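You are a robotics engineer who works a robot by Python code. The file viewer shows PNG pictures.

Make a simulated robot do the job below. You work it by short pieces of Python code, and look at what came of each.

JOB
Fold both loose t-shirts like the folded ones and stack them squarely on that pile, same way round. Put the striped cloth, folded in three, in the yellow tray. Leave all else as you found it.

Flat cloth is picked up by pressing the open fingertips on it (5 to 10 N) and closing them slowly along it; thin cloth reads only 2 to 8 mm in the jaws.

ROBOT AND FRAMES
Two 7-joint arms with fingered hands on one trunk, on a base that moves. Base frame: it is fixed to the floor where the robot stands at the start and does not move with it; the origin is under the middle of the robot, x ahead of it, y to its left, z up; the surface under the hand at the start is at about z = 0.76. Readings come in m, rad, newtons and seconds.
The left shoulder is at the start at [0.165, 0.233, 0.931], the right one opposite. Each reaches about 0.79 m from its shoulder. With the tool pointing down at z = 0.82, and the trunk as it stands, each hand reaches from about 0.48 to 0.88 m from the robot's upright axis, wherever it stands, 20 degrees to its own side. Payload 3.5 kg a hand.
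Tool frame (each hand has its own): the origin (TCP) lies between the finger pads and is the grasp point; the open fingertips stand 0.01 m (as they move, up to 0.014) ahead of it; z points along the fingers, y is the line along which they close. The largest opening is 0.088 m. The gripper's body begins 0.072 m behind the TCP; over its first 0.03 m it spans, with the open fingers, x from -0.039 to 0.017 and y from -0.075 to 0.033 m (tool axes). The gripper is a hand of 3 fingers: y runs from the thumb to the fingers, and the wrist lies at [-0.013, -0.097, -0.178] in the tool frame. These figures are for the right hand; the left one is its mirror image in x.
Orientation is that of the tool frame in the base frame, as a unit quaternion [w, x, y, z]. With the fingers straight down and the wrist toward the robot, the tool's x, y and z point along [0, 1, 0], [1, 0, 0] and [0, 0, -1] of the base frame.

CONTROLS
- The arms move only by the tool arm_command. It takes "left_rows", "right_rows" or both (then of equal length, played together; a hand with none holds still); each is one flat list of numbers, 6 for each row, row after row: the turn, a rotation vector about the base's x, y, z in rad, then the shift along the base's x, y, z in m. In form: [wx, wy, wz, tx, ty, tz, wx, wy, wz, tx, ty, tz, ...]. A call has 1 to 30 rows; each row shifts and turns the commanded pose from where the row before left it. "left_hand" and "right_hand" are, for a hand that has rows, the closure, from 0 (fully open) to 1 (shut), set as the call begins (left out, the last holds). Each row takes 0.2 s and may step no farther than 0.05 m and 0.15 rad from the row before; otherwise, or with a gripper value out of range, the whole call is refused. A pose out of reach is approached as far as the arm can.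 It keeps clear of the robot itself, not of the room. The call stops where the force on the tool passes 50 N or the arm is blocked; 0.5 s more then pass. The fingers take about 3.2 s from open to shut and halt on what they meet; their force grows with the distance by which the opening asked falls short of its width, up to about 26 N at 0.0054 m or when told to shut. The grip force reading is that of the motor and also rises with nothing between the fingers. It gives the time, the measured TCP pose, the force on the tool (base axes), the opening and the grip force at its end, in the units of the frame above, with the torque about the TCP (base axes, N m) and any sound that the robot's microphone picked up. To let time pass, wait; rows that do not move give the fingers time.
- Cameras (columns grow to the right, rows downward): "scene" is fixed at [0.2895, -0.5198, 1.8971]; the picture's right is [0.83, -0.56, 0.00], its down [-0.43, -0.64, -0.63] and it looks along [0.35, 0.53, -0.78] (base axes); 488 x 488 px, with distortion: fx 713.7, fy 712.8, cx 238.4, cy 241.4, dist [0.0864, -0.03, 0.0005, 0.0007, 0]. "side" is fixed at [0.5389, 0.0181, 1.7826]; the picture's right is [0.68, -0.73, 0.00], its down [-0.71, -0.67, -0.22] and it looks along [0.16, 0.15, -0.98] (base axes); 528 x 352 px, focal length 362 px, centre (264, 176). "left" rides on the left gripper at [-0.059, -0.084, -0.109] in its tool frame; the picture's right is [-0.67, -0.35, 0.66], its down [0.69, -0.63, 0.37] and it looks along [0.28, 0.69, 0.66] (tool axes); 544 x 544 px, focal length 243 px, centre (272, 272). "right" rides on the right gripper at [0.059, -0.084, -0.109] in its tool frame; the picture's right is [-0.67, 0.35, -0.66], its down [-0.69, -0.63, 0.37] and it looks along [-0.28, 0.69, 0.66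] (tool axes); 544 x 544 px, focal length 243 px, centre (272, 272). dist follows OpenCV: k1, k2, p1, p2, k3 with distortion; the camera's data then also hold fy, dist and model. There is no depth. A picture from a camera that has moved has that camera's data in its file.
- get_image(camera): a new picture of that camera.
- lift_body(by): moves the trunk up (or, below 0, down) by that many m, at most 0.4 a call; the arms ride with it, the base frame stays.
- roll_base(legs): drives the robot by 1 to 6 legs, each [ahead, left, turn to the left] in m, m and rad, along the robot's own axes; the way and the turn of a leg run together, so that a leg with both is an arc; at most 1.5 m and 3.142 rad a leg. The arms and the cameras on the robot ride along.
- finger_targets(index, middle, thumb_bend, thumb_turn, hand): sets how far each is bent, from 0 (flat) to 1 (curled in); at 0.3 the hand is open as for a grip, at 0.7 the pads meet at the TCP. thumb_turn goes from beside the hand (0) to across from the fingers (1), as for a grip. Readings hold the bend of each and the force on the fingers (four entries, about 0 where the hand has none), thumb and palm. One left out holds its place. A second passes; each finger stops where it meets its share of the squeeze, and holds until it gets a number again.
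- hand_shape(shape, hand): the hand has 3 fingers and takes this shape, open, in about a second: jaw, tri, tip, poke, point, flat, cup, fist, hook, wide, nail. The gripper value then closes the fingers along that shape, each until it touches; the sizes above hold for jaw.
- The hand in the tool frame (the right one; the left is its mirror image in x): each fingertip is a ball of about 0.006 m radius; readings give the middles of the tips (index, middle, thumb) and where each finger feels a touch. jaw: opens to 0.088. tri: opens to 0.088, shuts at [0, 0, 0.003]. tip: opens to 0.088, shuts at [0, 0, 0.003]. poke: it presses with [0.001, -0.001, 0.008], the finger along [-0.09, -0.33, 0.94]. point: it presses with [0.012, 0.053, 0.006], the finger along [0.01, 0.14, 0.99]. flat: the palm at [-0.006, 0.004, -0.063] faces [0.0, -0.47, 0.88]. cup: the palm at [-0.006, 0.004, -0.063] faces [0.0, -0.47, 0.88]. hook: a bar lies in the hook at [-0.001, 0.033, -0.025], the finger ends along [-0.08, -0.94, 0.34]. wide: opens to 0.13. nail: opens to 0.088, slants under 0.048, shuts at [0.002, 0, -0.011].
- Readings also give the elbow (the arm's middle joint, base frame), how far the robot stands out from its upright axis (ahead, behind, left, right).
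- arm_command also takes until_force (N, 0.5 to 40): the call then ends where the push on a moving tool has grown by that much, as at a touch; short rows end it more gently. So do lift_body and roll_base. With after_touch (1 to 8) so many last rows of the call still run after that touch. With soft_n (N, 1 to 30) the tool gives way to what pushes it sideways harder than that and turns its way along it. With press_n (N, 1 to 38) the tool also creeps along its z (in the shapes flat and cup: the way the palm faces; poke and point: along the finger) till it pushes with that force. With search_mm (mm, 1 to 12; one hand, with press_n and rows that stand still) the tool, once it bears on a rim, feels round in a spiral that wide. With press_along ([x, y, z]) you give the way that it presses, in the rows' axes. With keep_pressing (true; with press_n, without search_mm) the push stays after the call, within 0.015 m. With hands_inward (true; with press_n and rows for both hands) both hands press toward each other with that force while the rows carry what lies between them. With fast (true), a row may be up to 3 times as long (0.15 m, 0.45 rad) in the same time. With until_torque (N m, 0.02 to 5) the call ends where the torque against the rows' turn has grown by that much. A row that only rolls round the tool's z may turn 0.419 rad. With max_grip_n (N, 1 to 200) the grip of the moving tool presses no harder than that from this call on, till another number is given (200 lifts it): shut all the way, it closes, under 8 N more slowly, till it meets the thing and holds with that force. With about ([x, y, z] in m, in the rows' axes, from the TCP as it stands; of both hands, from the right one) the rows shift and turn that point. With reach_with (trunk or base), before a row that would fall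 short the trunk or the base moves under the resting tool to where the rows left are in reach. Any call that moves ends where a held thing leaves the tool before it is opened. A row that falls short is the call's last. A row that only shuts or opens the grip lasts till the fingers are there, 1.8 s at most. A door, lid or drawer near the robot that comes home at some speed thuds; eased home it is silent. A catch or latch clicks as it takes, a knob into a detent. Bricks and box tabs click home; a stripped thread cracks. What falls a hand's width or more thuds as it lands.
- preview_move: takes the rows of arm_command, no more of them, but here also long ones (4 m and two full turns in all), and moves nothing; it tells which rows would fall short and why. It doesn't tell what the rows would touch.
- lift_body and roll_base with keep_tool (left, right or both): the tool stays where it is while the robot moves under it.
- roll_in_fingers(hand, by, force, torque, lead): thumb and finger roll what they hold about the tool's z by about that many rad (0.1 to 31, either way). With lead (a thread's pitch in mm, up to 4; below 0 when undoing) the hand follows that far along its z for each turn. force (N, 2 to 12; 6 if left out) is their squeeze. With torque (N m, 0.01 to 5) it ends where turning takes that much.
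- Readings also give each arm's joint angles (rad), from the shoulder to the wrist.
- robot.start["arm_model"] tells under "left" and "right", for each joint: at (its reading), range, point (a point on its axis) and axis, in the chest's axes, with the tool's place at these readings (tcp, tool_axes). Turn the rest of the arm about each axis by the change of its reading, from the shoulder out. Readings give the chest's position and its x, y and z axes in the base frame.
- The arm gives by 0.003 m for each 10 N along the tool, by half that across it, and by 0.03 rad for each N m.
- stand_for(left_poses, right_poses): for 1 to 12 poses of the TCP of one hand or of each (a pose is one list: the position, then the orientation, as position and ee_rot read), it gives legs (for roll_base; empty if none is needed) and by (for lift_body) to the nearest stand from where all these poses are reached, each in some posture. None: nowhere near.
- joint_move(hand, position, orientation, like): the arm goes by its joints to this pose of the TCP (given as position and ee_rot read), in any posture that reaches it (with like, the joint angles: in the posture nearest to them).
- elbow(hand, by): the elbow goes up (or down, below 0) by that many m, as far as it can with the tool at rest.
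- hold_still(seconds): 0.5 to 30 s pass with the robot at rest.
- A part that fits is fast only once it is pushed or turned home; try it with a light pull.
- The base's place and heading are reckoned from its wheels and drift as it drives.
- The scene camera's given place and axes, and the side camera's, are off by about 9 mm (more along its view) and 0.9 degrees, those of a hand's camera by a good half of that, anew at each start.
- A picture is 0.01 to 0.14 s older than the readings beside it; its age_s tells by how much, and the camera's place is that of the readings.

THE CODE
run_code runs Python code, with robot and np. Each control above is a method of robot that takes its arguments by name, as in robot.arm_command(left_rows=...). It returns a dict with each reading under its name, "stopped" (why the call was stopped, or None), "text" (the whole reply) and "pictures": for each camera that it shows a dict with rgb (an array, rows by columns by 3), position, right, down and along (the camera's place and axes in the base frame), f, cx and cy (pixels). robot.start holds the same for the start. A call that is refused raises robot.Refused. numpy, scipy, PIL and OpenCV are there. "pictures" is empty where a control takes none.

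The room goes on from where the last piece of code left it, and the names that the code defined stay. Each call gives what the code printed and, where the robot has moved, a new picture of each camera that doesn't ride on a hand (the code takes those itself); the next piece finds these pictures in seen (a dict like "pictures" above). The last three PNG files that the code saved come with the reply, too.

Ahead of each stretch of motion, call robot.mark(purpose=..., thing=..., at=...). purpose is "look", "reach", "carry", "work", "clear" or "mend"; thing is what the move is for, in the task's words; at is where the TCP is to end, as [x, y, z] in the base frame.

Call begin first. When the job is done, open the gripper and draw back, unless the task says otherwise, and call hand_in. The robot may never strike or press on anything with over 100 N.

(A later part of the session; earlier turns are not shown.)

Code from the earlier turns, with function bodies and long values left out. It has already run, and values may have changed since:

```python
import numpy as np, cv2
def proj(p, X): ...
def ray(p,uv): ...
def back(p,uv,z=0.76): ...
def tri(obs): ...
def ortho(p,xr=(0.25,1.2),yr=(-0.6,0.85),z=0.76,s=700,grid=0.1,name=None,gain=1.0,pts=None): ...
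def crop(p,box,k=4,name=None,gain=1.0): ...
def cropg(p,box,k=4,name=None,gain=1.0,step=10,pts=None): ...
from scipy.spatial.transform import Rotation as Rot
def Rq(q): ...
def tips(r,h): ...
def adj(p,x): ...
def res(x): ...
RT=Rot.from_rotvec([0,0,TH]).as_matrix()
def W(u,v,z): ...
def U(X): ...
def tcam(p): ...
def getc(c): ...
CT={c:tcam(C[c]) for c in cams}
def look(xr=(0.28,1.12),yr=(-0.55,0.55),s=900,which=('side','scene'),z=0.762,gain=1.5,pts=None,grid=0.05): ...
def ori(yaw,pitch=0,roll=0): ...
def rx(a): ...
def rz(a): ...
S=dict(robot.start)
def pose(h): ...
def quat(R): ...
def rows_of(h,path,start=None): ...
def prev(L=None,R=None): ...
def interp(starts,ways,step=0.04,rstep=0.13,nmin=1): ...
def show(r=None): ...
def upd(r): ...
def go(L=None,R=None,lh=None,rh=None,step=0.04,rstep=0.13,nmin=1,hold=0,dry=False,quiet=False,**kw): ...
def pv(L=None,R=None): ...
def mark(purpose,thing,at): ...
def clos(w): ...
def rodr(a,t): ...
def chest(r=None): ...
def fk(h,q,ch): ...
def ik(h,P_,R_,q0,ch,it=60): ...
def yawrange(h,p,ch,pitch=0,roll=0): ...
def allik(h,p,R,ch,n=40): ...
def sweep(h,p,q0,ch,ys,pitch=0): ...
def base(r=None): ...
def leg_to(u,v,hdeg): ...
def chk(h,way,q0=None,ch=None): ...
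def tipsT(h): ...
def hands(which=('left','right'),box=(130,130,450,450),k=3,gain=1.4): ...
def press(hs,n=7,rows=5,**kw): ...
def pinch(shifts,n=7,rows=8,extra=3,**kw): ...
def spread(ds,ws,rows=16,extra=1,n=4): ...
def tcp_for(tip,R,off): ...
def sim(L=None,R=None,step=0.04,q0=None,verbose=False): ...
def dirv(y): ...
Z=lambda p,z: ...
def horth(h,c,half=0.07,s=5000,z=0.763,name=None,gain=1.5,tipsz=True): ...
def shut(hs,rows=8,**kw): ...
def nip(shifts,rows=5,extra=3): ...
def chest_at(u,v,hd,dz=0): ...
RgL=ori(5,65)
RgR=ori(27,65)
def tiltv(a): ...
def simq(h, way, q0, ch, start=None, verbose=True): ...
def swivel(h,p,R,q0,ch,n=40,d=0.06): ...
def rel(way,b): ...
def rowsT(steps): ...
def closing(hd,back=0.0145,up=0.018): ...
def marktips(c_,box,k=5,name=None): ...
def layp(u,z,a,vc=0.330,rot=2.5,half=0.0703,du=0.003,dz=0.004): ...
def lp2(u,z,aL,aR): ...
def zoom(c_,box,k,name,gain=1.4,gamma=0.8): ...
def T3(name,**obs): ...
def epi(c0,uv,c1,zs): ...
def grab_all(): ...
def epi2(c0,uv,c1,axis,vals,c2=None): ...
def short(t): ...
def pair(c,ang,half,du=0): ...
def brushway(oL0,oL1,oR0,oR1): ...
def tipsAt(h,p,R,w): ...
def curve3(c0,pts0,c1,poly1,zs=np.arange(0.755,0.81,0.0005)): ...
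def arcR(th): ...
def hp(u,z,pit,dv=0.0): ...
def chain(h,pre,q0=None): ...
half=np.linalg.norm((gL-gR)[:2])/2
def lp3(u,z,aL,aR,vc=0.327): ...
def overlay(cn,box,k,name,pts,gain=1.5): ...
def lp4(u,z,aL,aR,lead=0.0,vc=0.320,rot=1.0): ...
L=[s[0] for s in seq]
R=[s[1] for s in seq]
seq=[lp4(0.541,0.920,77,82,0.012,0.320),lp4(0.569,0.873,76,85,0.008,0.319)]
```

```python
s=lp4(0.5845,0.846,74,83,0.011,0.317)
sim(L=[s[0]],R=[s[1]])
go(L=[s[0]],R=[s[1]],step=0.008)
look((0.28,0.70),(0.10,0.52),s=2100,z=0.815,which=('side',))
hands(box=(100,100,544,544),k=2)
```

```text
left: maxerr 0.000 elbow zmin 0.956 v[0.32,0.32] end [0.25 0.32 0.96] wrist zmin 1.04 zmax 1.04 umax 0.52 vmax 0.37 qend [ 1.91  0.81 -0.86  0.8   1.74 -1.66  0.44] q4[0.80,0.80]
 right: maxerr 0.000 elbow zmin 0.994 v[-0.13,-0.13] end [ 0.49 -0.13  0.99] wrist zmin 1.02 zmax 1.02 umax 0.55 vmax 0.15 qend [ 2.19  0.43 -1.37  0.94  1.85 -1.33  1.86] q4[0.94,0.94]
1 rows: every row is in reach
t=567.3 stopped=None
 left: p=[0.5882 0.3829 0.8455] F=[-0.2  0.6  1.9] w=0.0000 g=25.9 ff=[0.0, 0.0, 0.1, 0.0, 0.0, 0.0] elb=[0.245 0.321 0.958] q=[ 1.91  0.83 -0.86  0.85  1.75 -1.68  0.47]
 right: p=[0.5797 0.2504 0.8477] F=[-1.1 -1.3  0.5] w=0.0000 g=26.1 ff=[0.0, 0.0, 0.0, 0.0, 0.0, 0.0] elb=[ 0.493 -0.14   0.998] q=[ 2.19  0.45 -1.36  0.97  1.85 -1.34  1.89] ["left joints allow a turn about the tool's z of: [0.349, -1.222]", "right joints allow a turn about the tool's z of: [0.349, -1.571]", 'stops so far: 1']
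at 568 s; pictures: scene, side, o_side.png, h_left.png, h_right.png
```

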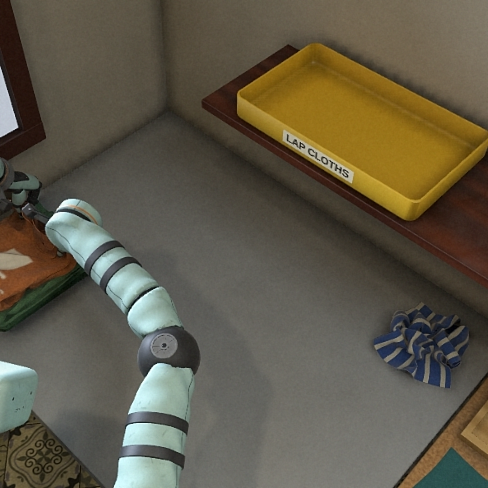

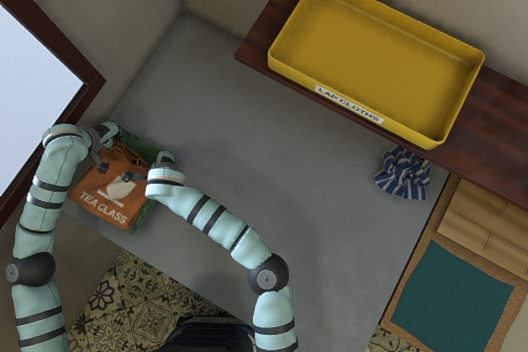

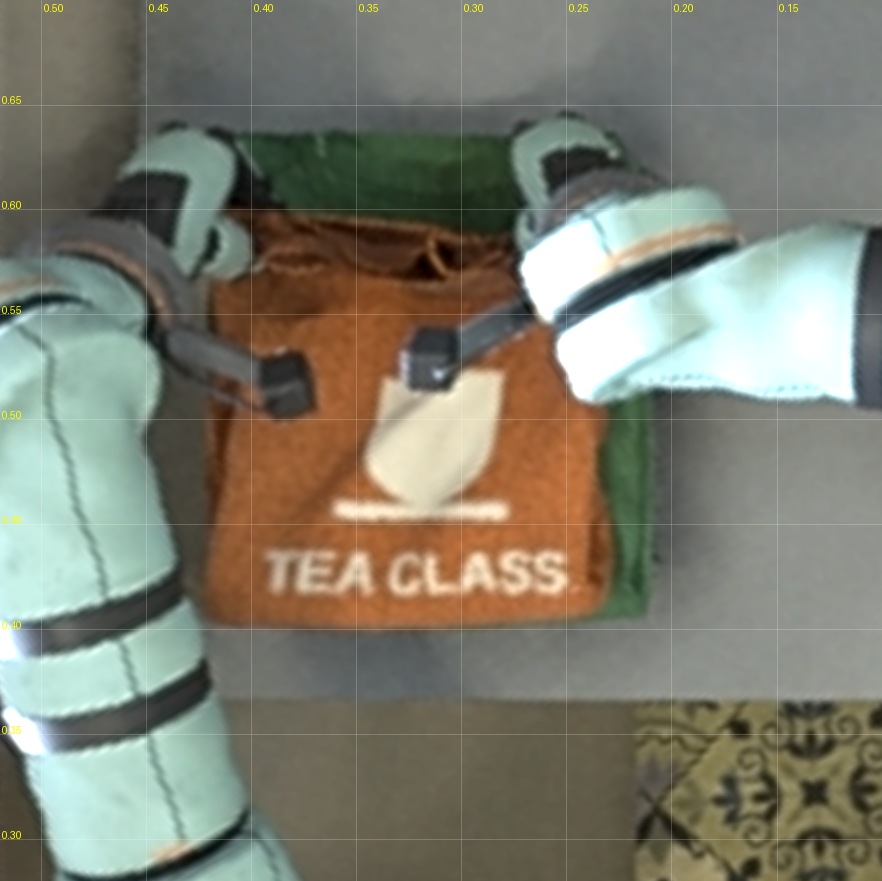

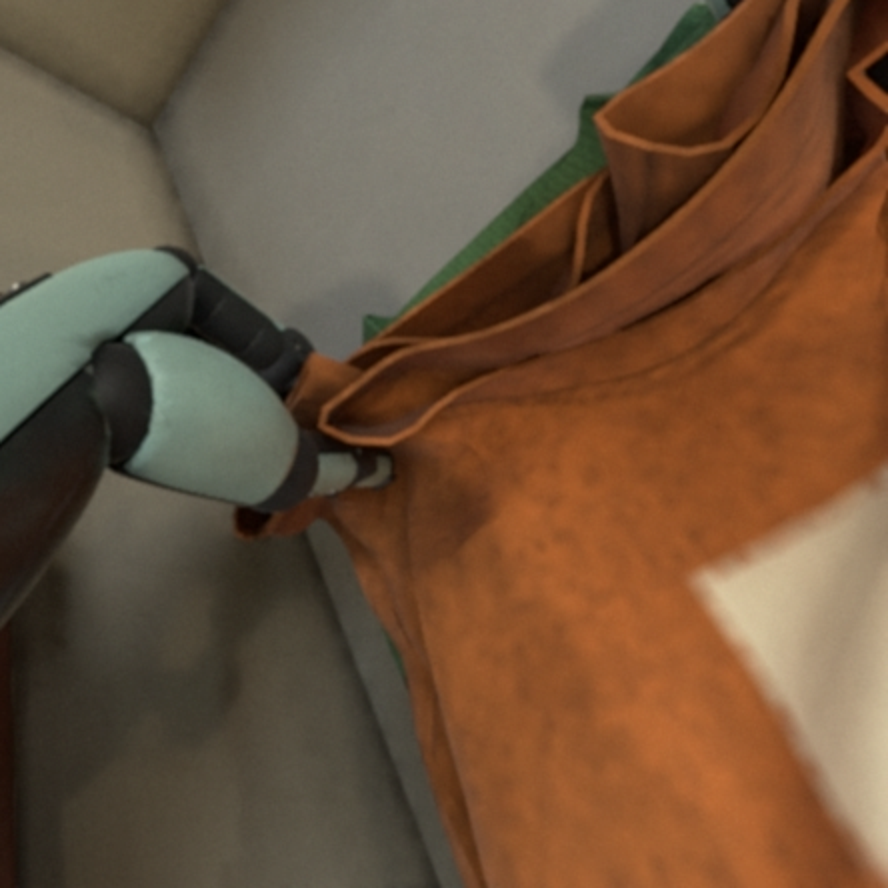

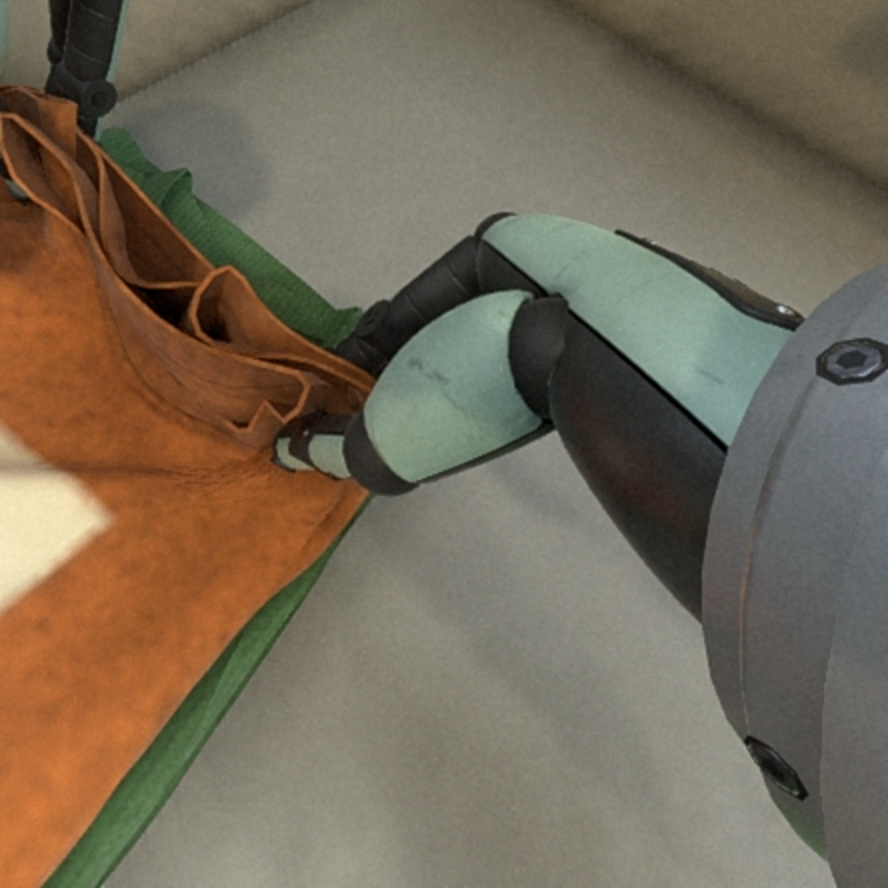

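```python
mark('clear','folded orange t-shirt on the pile',(0.65,0.383,0.86))
s=lp4(0.604,0.845,70,77,0.009,0.317)
s2=lp4(0.636,0.846,60,68,0.007,0.317); s3=lp4(0.654,0.860,50,60,0.005,0.316)
sim(L=[s[0],s2[0],s3[0]],R=[s[1],s2[1],s3[1]])
go(L=[s[0]],R=[s[1]],lh=clos(0.038),rh=clos(0.038),nmin=7)
print(tipsT('left'),tipsT('right'))
hands(box=(100,100,544,544),k=2)
```

```text
left: maxerr 0.000 elbow zmin 0.931 v[0.31,0.33] end [0.24 0.33 0.93] wrist zmin 1.01 zmax 1.03 umax 0.53 vmax 0.37 qend [ 1.81  0.83 -0.8   0.9   1.48 -1.12  0.32] q4[0.76,0.90]
 right: maxerr 0.000 elbow zmin 0.993 v[-0.14,-0.13] end [ 0.49 -0.14  1.  ] wrist zmin 1.00 zmax 1.01 umax 0.56 vmax 0.15 qend [ 2.21  0.44 -1.49  0.93  1.47 -1.16  1.84] q4[0.91,0.93]
5 rows: every row is in reach
t=569.4 stopped=None
 left: p=[0.6081 0.3838 0.8443] F=[-0.7  1.1 -0.6] w=0.0396 g=0.0 ff=[0.0, 0.0, 0.0, 0.0, 0.0, 0.0] elb=[0.252 0.315 0.956] q=[ 1.91  0.8  -0.85  0.79  1.69 -1.57  0.4 ]
 right: p=[0.6012 0.2507 0.8465] F=[-1.7 -1.4  0. ] w=0.0385 g=0.2 ff=[0.1, 0.1, 0.1, 0.0, 0.1, 0.1] elb=[ 0.491 -0.139  1.002] q=[ 2.21  0.45 -1.43  0.96  1.77 -1.27  1.87] ["left joints allow a turn about the tool's z of: [0.349, -1.047]", "right joints allow a turn about the tool's z of: [0.349, -1.571]", 'stops so far: 1']
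[[0.6343 0.381  0.8386]
 [0.6311 0.3949 0.8399]
 [0.5815 0.3818 0.845 ]] [[0.6235 0.2621 0.8426]
 [0.6249 0.25   0.8357]
 [0.5757 0.2459 0.8484]]
at 570 s; pictures: scene, side, h_left.png, h_right.png
```

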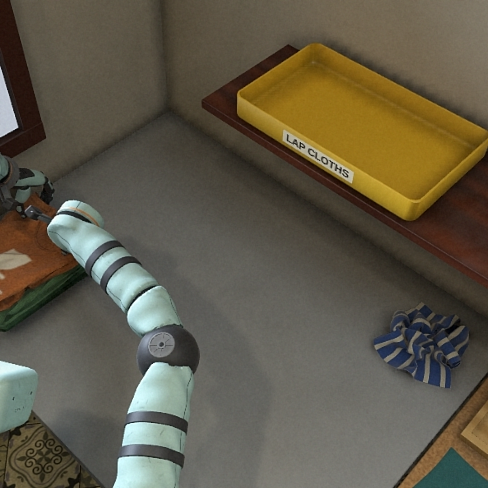

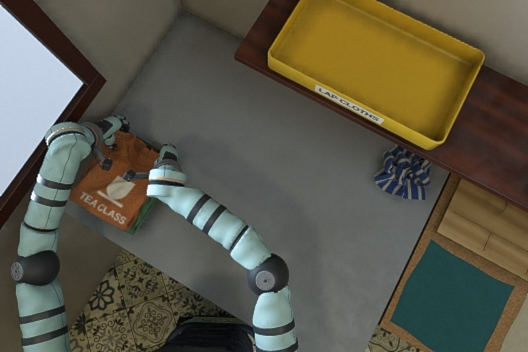

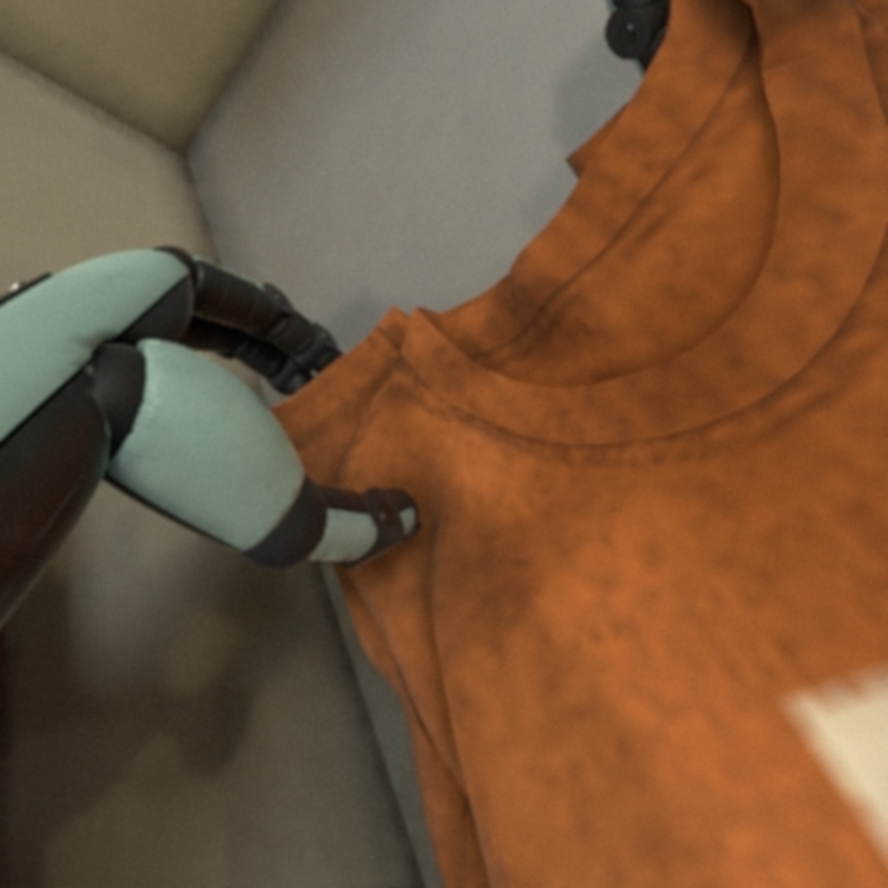

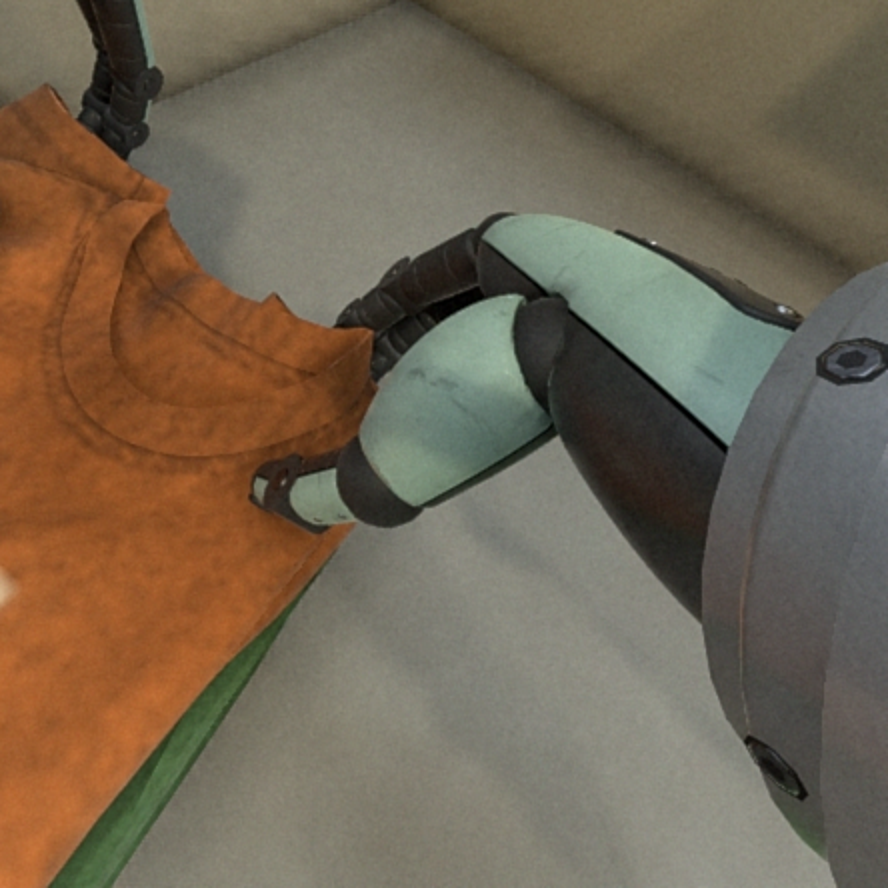

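```python
s2=lp4(0.632,0.849,66,73,0.007,0.317); s3=lp4(0.648,0.868,58,66,0.005,0.314); s4=lp4(0.655,0.91,52,60,0.0,0.30)
sim(L=[s2[0],s3[0],s4[0]],R=[s2[1],s3[1],s4[1]])
go(L=[s2[0],s3[0],s4[0]],R=[s2[1],s3[1],s4[1]],step=0.012)
hands(box=(100,100,544,544),k=2)
look((0.28,0.70),(0.10,0.52),s=2100,z=0.825,which=('side',))
```

```text
left: maxerr 0.000 elbow zmin 0.955 v[0.29,0.32] end [0.25 0.32 0.96] wrist zmin 1.03 zmax 1.06 umax 0.54 vmax 0.37 qend [ 1.93  0.81 -0.81  0.86  1.54 -1.27  0.38] q4[0.60,0.86]
 right: maxerr 0.000 elbow zmin 0.994 v[-0.15,-0.13] end [ 0.49 -0.15  1.03] wrist zmin 1.01 zmax 1.06 umax 0.57 vmax 0.14 qend [ 2.29  0.51 -1.48  0.96  1.57 -1.22  1.8 ] q4[0.84,0.96]
5 rows: every row is in reach
t=572.1 stopped=None
 left: p=[0.6536 0.366  0.9088] F=[0.7 0.4 1.2] w=0.0396 g=0.1 ff=[0.0, 0.1, 0.0, 0.0, 0.0, 0.0] elb=[0.248 0.319 0.963] q=[ 1.92  0.82 -0.8   0.91  1.53 -1.3   0.41]
 right: p=[0.656  0.2333 0.9106] F=[-1.3 -0.3  0.1] w=0.0385 g=0.2 ff=[0.0, 0.0, 0.0, 0.0, 0.1, 0.0] elb=[ 0.495 -0.158  1.03 ] q=[ 2.29  0.53 -1.46  1.01  1.56 -1.24  1.83] ["left joints allow a turn about the tool's z of: [0.349, -1.222]", "right joints allow a turn about the tool's z of: [0.524, -1.396]", 'stops so far: 1']
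at 572 s; pictures: scene, side, h_left.png, h_right.png, o_side.png
```

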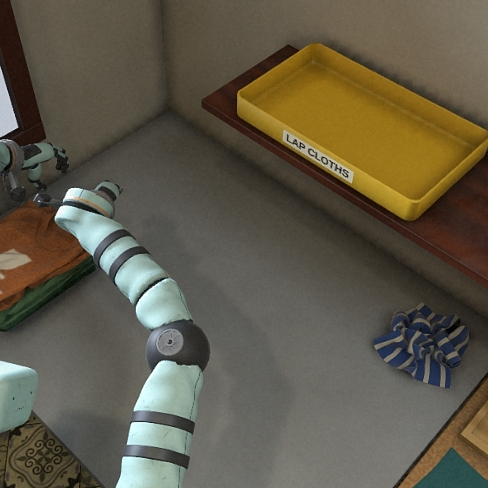

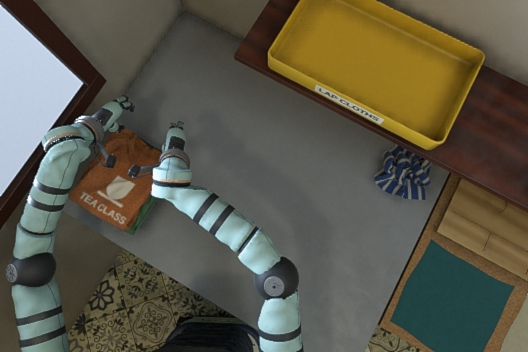

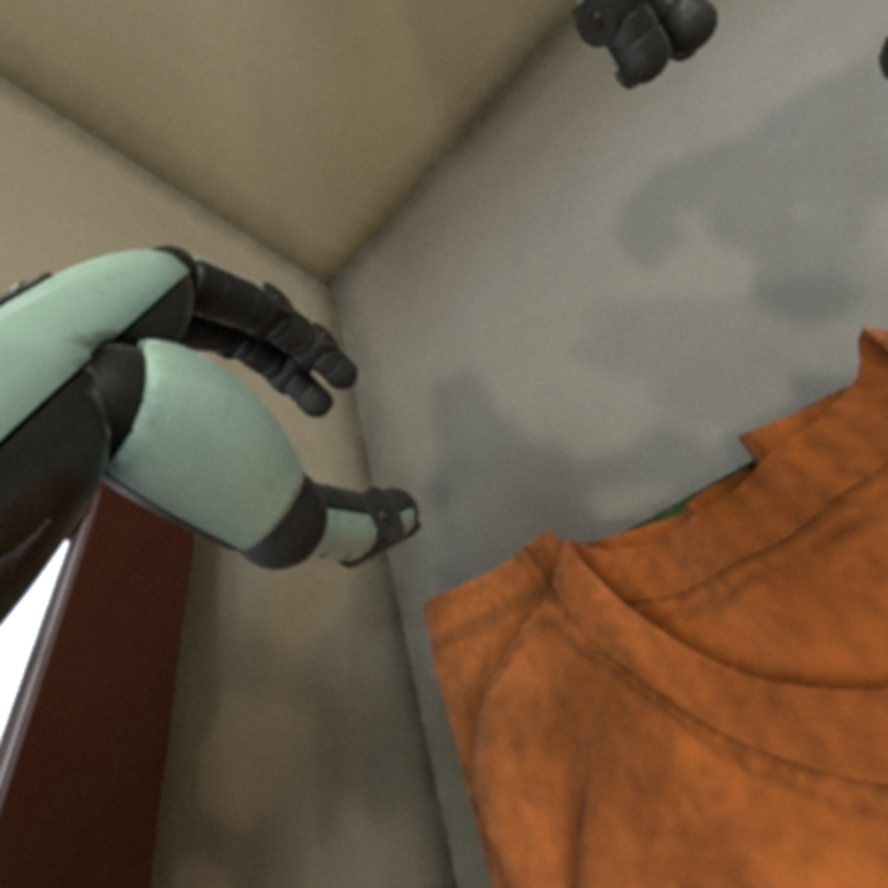

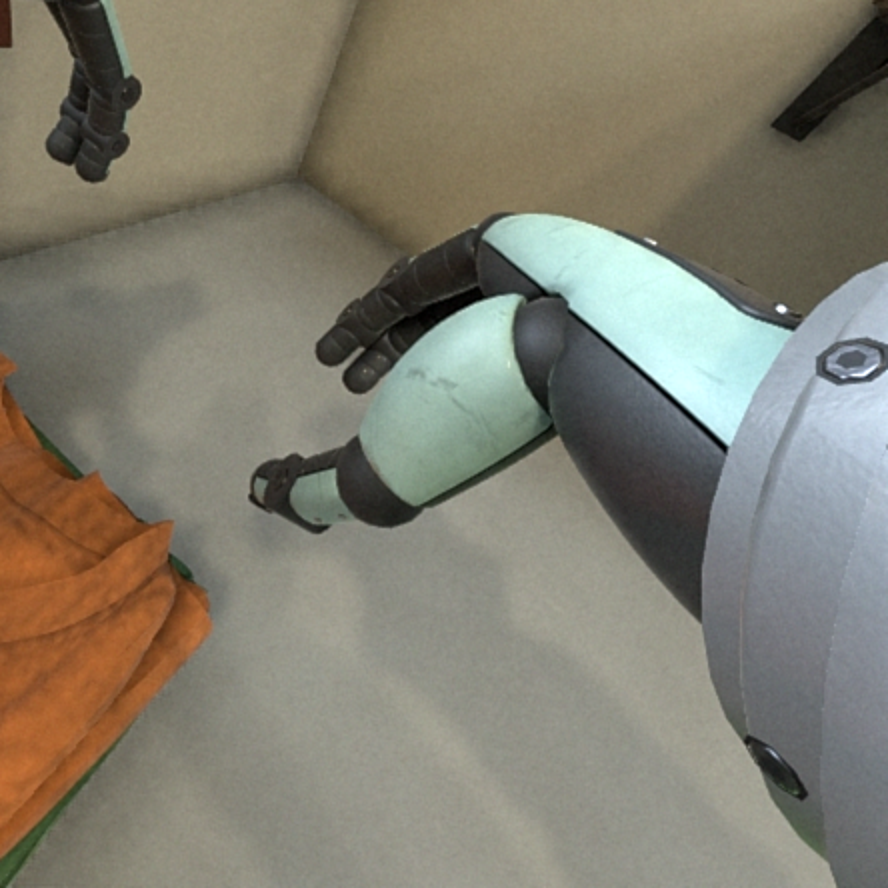

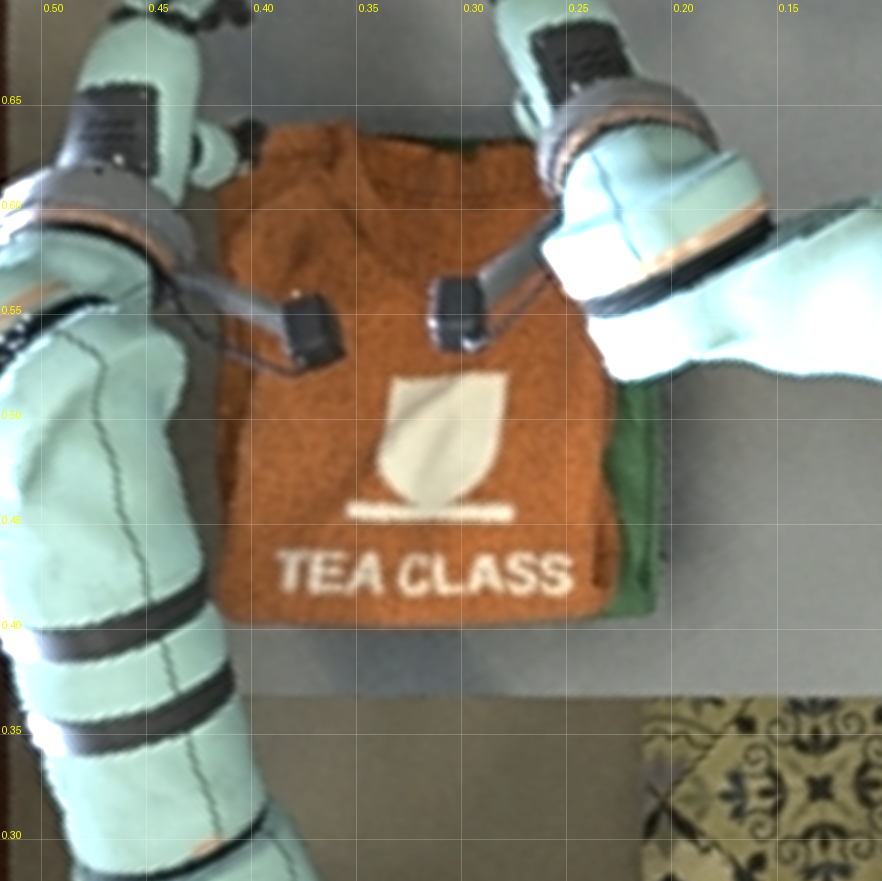

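```python
grab_all()
zoom('scene',(362,290,482,400),8,'z_scene.png',gain=1.5)
zoom('side',(365,135,445,210),12,'z_side.png',gain=1.8)
ortho(CT['scene'],(0.82,1.08),(-0.48,-0.22),0.77,3500,0.02,'o_scene.png',1.5,None)
print(base())
```

```text
(np.float64(-0.0027954072343409), np.float64(-0.1798469507620137), np.float64(27.430003454288446))
at 572 s; pictures: z_scene.png, z_side.png, o_scene.png
```

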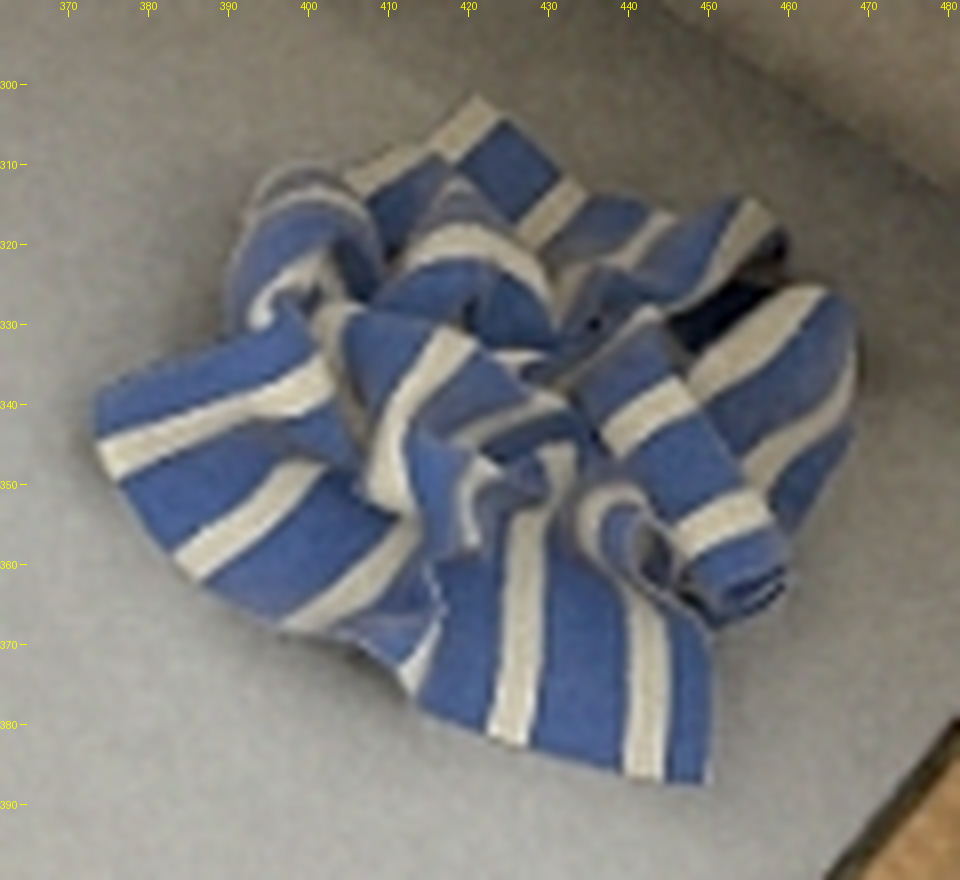

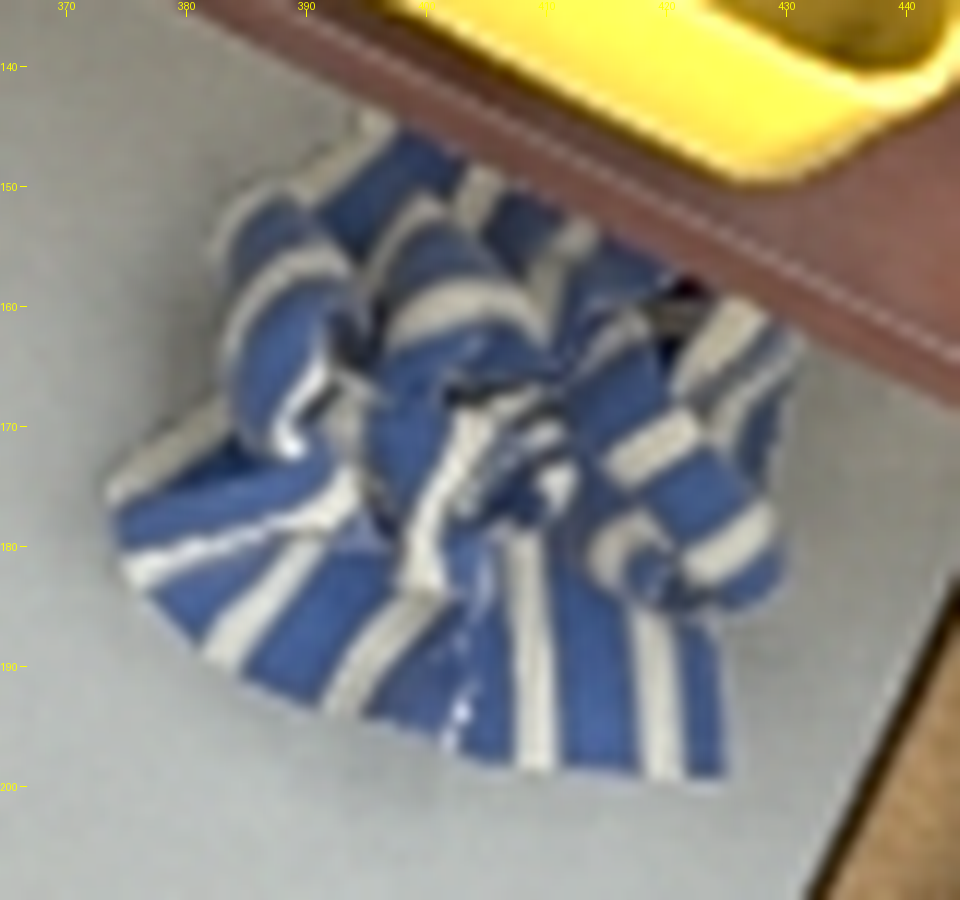

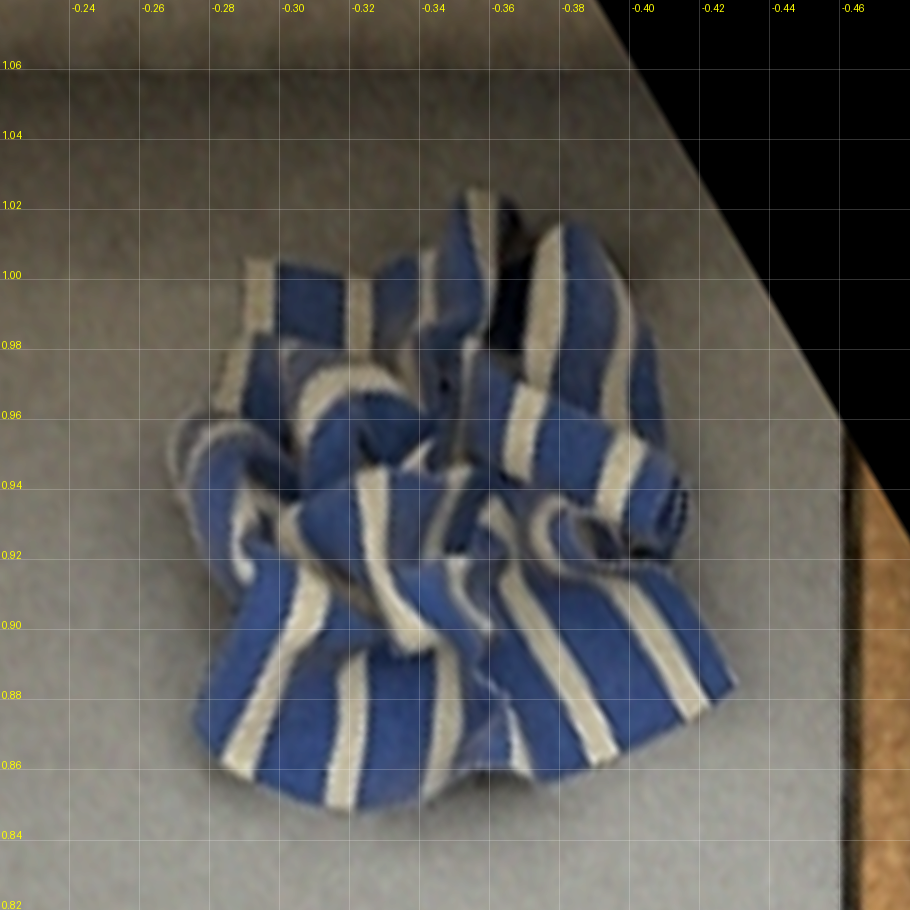

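```python
print([l for l in S['text'].split('\n') if l.startswith(('stands','trunk','robot x','chest'))])
zoom('scene',(225,30,488,235),4,'z_scene.png',gain=1.3)
zoom('side',(255,0,495,160),4,'z_side.png',gain=1.3)
```

```text
['trunk travel left (down, up): [-0.042, 0.412]', 'robot x, y, heading: [0.0385, -0.1757, 0.71]', 'stands out: [0.88, 0.25, 0.4, 0.3]', 'chest position: [0.118, -0.1042, 0.937]', 'chest axes: [[0.6842, 0.5846, -0.436], [-0.6499, 0.76, -0.0009], [0.3309, 0.284, 0.8999]]']
at 572 s; pictures: z_scene.png, z_side.png
```

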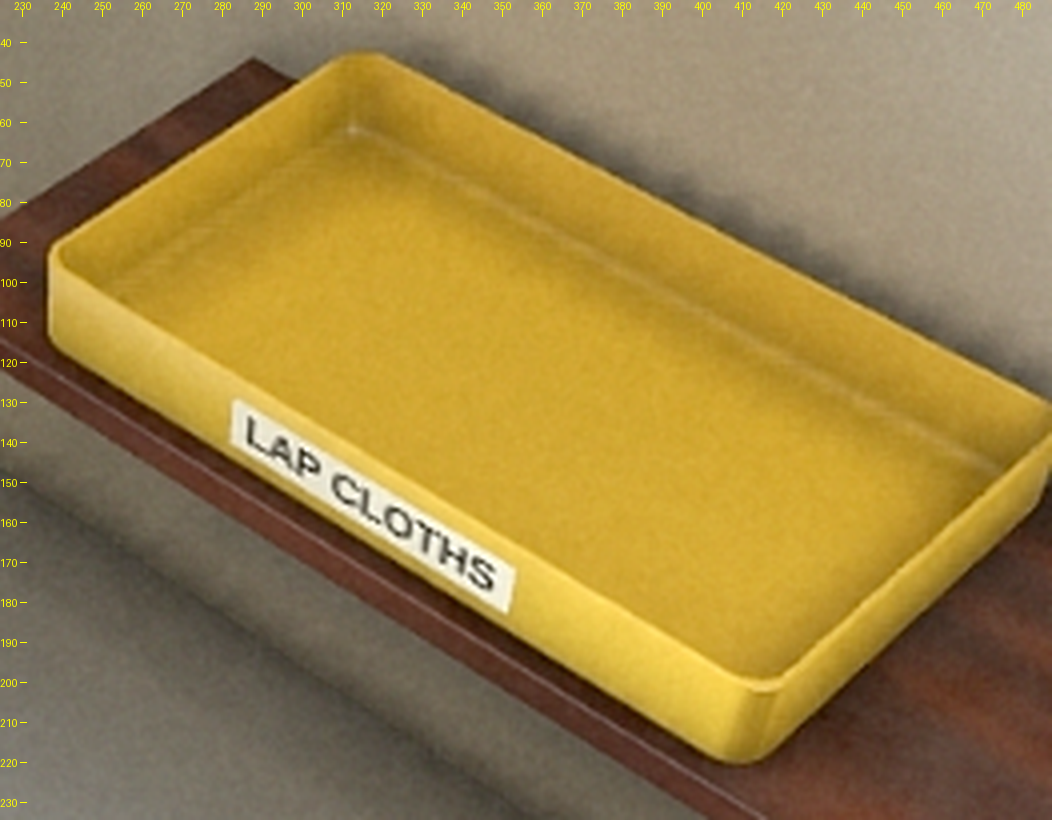

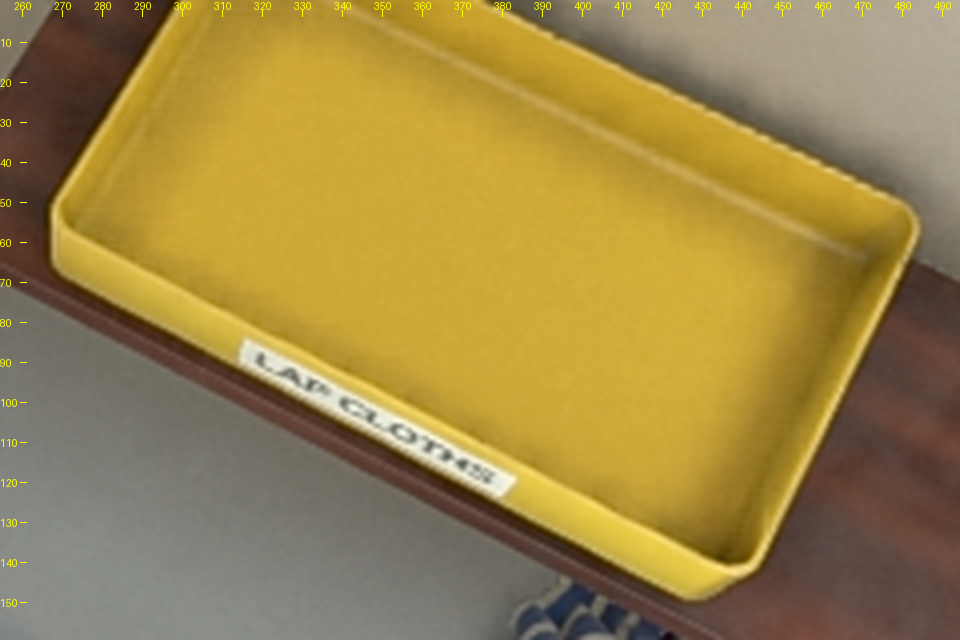

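```python
T3('label TL',scene=(282.5,129),side=(315.5,84)); T3('label TR',scene=(353,171.5),side=(383.5,118.5)); T3('label BR',scene=(351.5,182.5),side=(379.5,124))
T3('rim FL',scene=(237,93),side=(268,52)); T3('rim FR',scene=(415,201.5),side=(440,143.5)); T3('floor BR',scene=(476,148),side=(470.5,64))
for z in (1.165,):
    for uv in [(237,93),(315,42),(415,201.5),(400,86),(450,173),(270,66),(320,145)]: print(uv,np.round(back(CT['scene'],np.array(uv,float),z),3))
def P7(p,R):
    q=Rot.from_matrix(RT@R).as_quat(); return [float(x) for x in W(*p)]+[float(q[3]),float(q[0]),float(q[1]),float(q[2])]
def after(legs):
    u,v,h=base()
    for a,l,t in legs:
        k=1 if abs(t)<1e-6 else np.sin(t/2)/(t/2)
        d=rz(h+np.degrees(t)/2)@np.array([a,l,0])*k; u+=d[0]; v+=d[1]; h+=np.degrees(t)
    return np.round([u,v,h],3)
def sf(L=None,R=None):
    k={}
    if L: k['left_poses']=[P7(*x) for x in L]
    if R: k['right_poses']=[P7(*x) for x in R]
    try:
        r=robot.stand_for(**k)
    except Exception as e: print('ERR',e); return
    if r is None: print(None); return
    print(r.get('text','')[:300].replace('\n',' | '), after(r.get('legs') or []), r.get('by'))
for roll in (20,35,50):
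    print('ends roll',roll); sf([((0.94,-0.01,1.135),ori(-90,0,roll)),((0.94,-0.01,1.21),ori(-90,0,roll))],[((0.94,-0.18,1.135),ori(90,0,-roll)),((0.94,-0.18,1.21),ori(90,0,-roll))])
for pit in (0,15,30):
    print('edge pitch',pit); sf([((0.91,-0.03,1.135),ori(-20,pit)),((0.91,-0.03,1.26),ori(-20,pit))],[((0.91,-0.17,1.135),ori(20,pit)),((0.91,-0.17,1.26),ori(20,pit))])
```

```text
label TL [ 0.8473 -0.0405  1.1538] [0. 0.]
label TR [ 0.8477 -0.1791  1.155 ] [0.0002 0.0002]
label BR [ 0.8462 -0.1803  1.1332] [0.0007 0.0007]
rim FL [0.8573 0.0668 1.1595] [0.0004 0.0004]
rim FR [ 0.8496 -0.2843  1.1659] [0.0002 0.0002]
floor BR [ 1.0369 -0.2773  1.1406] [0.0013 0.0013]
(237, 93) [0.852 0.062 1.165]
(315, 42) [1.049 0.061 1.165]
(415, 201.5) [ 0.851 -0.284  1.165]
(400, 86) [ 1.052 -0.117  1.165]
(450, 173) [ 0.934 -0.288  1.165]
(270, 66) [0.943 0.072 1.165]
(320, 145) [ 0.849 -0.113  1.165]
ends roll 20
legs: None | by: None [-0.003 -0.18  27.43 ] None
ends roll 35
legs: None | by: None [-0.003 -0.18  27.43 ] None
ends roll 50
legs: [[0.225, -0.075, 0.0], [0.0, 0.0, -0.524]] | by: 0.1 [ 0.231 -0.143 -2.593] 0.1
edge pitch 0
legs: None | by: None [-0.003 -0.18  27.43 ] None
edge pitch 15
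legs: None | by: None [-0.003 -0.18  27.43 ] None
edge pitch 30
legs: [[0.225, -0.075, 0.0], [0.0, 0.0, -0.524]] | by: 0.1 [ 0.231 -0.143 -2.593] 0.1
at 572 s; pictures: scene, side
```

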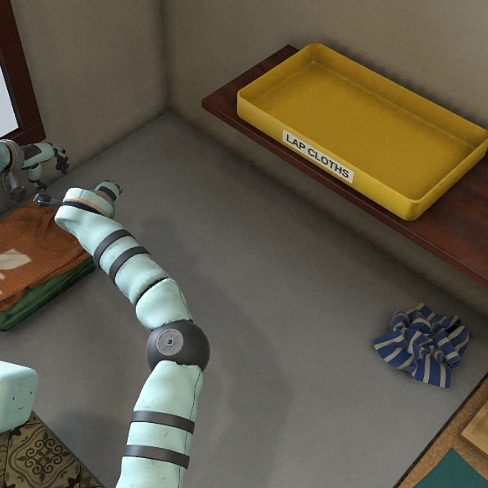

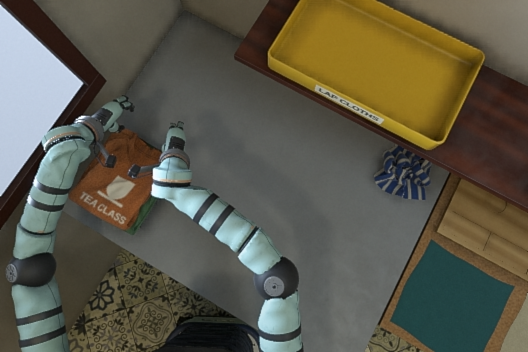

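```python
def sfrel(L,R):
    k={'left_poses':[P7(*x) for x in rel(L,(0,0,0))],'right_poses':[P7(*x) for x in rel(R,(0,0,0))]}
    r=robot.stand_for(**k); return r.get('legs'),r.get('by')
import time
t0=time.time()
for name,fl in (('edge15',lambda s:ori(-20*s,15)),('edge30',lambda s:ori(-20*s,30)),('edge50',lambda s:ori(-20*s,50)),('ends35',lambda s:ori(-90*s,0,35*s)),('ends50',lambda s:ori(-90*s,0,50*s))):
    out=[]
    for d in (0.70,0.74,0.78,0.82,0.86):
        hv=0.085
        lg,by=sfrel([((d,hv,1.135),fl(1))],[((d,-hv,1.135),fl(-1))])
        out.append((d,None if lg is None else np.round(lg,2).tolist(),by))
    print(name,out)
print(time.time()-t0)
```

```text
edge15 [(0.7, [[0.08, 0.0, 0.0]], 0.1), (0.74, [[0.15, 0.0, 0.0]], 0.0), (0.78, [[0.15, 0.0, 0.0]], 0.1), (0.82, [[0.22, 0.0, 0.0]], 0.1), (0.86, [[0.22, 0.0, 0.0]], 0.1)]
edge30 [(0.7, [], 0.1), (0.74, [[0.08, 0.0, 0.0]], 0.0), (0.78, [[0.15, 0.0, 0.0]], 0.0), (0.82, [[0.15, 0.0, 0.0]], 0.0), (0.86, [[0.22, 0.0, 0.0]], 0.1)]
edge50 [(0.7, [], 0.0), (0.74, [], 0.0), (0.78, [[0.08, 0.0, 0.0]], 0.0), (0.82, [[0.08, 0.0, 0.0]], 0.0), (0.86, [[0.15, 0.0, 0.0]], 0.0)]
ends35 [(0.7, [[0.15, 0.0, 0.0]], 0.0), (0.74, [[0.15, 0.0, 0.0]], 0.1), (0.78, [[0.22, 0.0, 0.0]], 0.1), (0.82, [[0.22, 0.0, 0.0]], 0.1), (0.86, [[0.22, 0.0, 0.0]], 0.1)]
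ends50 [(0.7, [[0.08, 0.0, 0.0]], 0.0), (0.74, [[0.08, 0.0, 0.0]], 0.1), (0.78, [[0.15, 0.0, 0.0]], 0.0), (0.82, [[0.15, 0.0, 0.0]], 0.1), (0.86, [[0.22, 0.0, 0.0]], 0.1)]
7.066416501998901
at 572 s; pictures: scene, side
```

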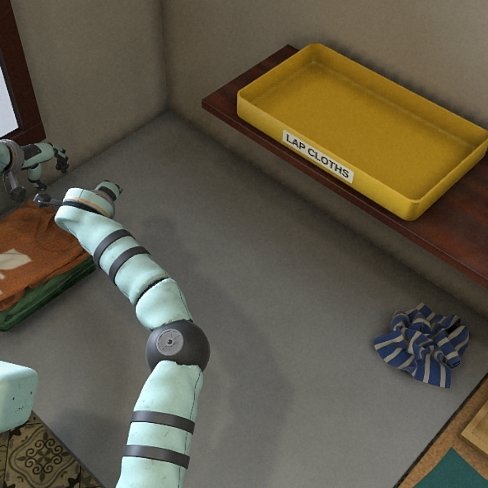

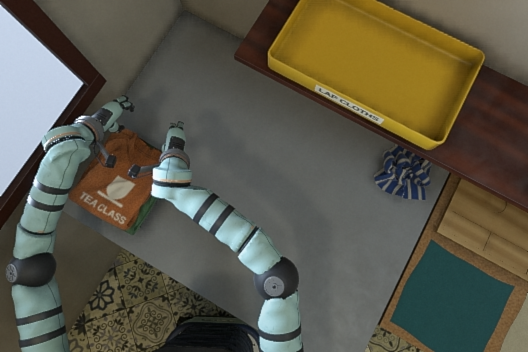

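```python
for name,R_ in (('edge15',ori(20,15)),('edge30',ori(20,30)),('edge50',ori(15,50)),('ends35',ori(90,0,-35)),('ends50',ori(90,0,-50))):
    for d in (0.70,0.74,0.78,0.82):
        t=prev(None,rel([((d,-0.085,1.135),R_)],(0,0,0)))
        print(name,d,' | '.join(l for l in t.split('\n') if 'fingertips at' not in l)[:330])
```

```text
edge15 0.7 every row is in reach
edge15 0.74 every row is in reach
edge15 0.78 right hand would fall short: row 1 (row 1: the arm is stretched; short by 0.022 m and 0.052 rad; the last pose is in reach with the trunk moved by 0.05 m; with reach_with the robot looks for a place from which the rows are in reach)
edge15 0.82 right hand would fall short: row 1 (row 1: the arm is stretched; short by 0.09 m and 0.209 rad; no clear posture reaches the last pose from here; it does with the base 0.1 m ahead and 0.0 to the left and the trunk moved by 0.15; it does with the tool turned by [0.454, -0.262, 0.0] rad about the base axes; with reach_with the rob
edge30 0.7 every row is in reach
edge30 0.74 every row is in reach
edge30 0.78 every row is in reach
edge30 0.82 every row is in reach
edge50 0.7 every row is in reach
edge50 0.74 every row is in reach
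edge50 0.78 every row is in reach
edge50 0.82 every row is in reach
ends35 0.7 every row is in reach
ends35 0.74 right hand would fall short: row 1 (row 1: the arm is stretched; short by 0.008 m and 0.052 rad; the last pose is in reach with the trunk moved by 0.05 m; with reach_with the robot looks for a place from which the rows are in reach)
ends35 0.78 right hand would fall short: row 1 (row 1: the arm is stretched; short by 0.057 m and 0.401 rad; no clear posture reaches the last pose from here; it does with the base 0.1 m ahead and 0.0 to the left; it does with the tool turned by [0.349, -0.401, 0.0] rad about the base axes; with reach_with the robot looks for a place from w
ends35 0.82 right hand would fall short: row 1 (row 1: the arm is stretched; short by 0.103 m and 0.733 rad; no clear posture reaches the last pose from here; it does with the base 0.2 m ahead and 0.0 to the left; with reach_with the robot looks for a place from which the rows are in reach)
ends50 0.7 every row is in reach
ends50 0.74 every row is in reach
ends50 0.78 every row is in reach
ends50 0.82 right hand would fall short: row 1 (row 1: the arm is stretched; short by 0.042 m and 0.314 rad; no clear posture reaches the last pose from here; it does with the base 0.1 m ahead and 0.0 to the left; it does with the tool turned by [0.349, -0.401, 0.0] rad about the base axes; with reach_with the robot looks for a place from w
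at 572 s; pictures: scene, side
```

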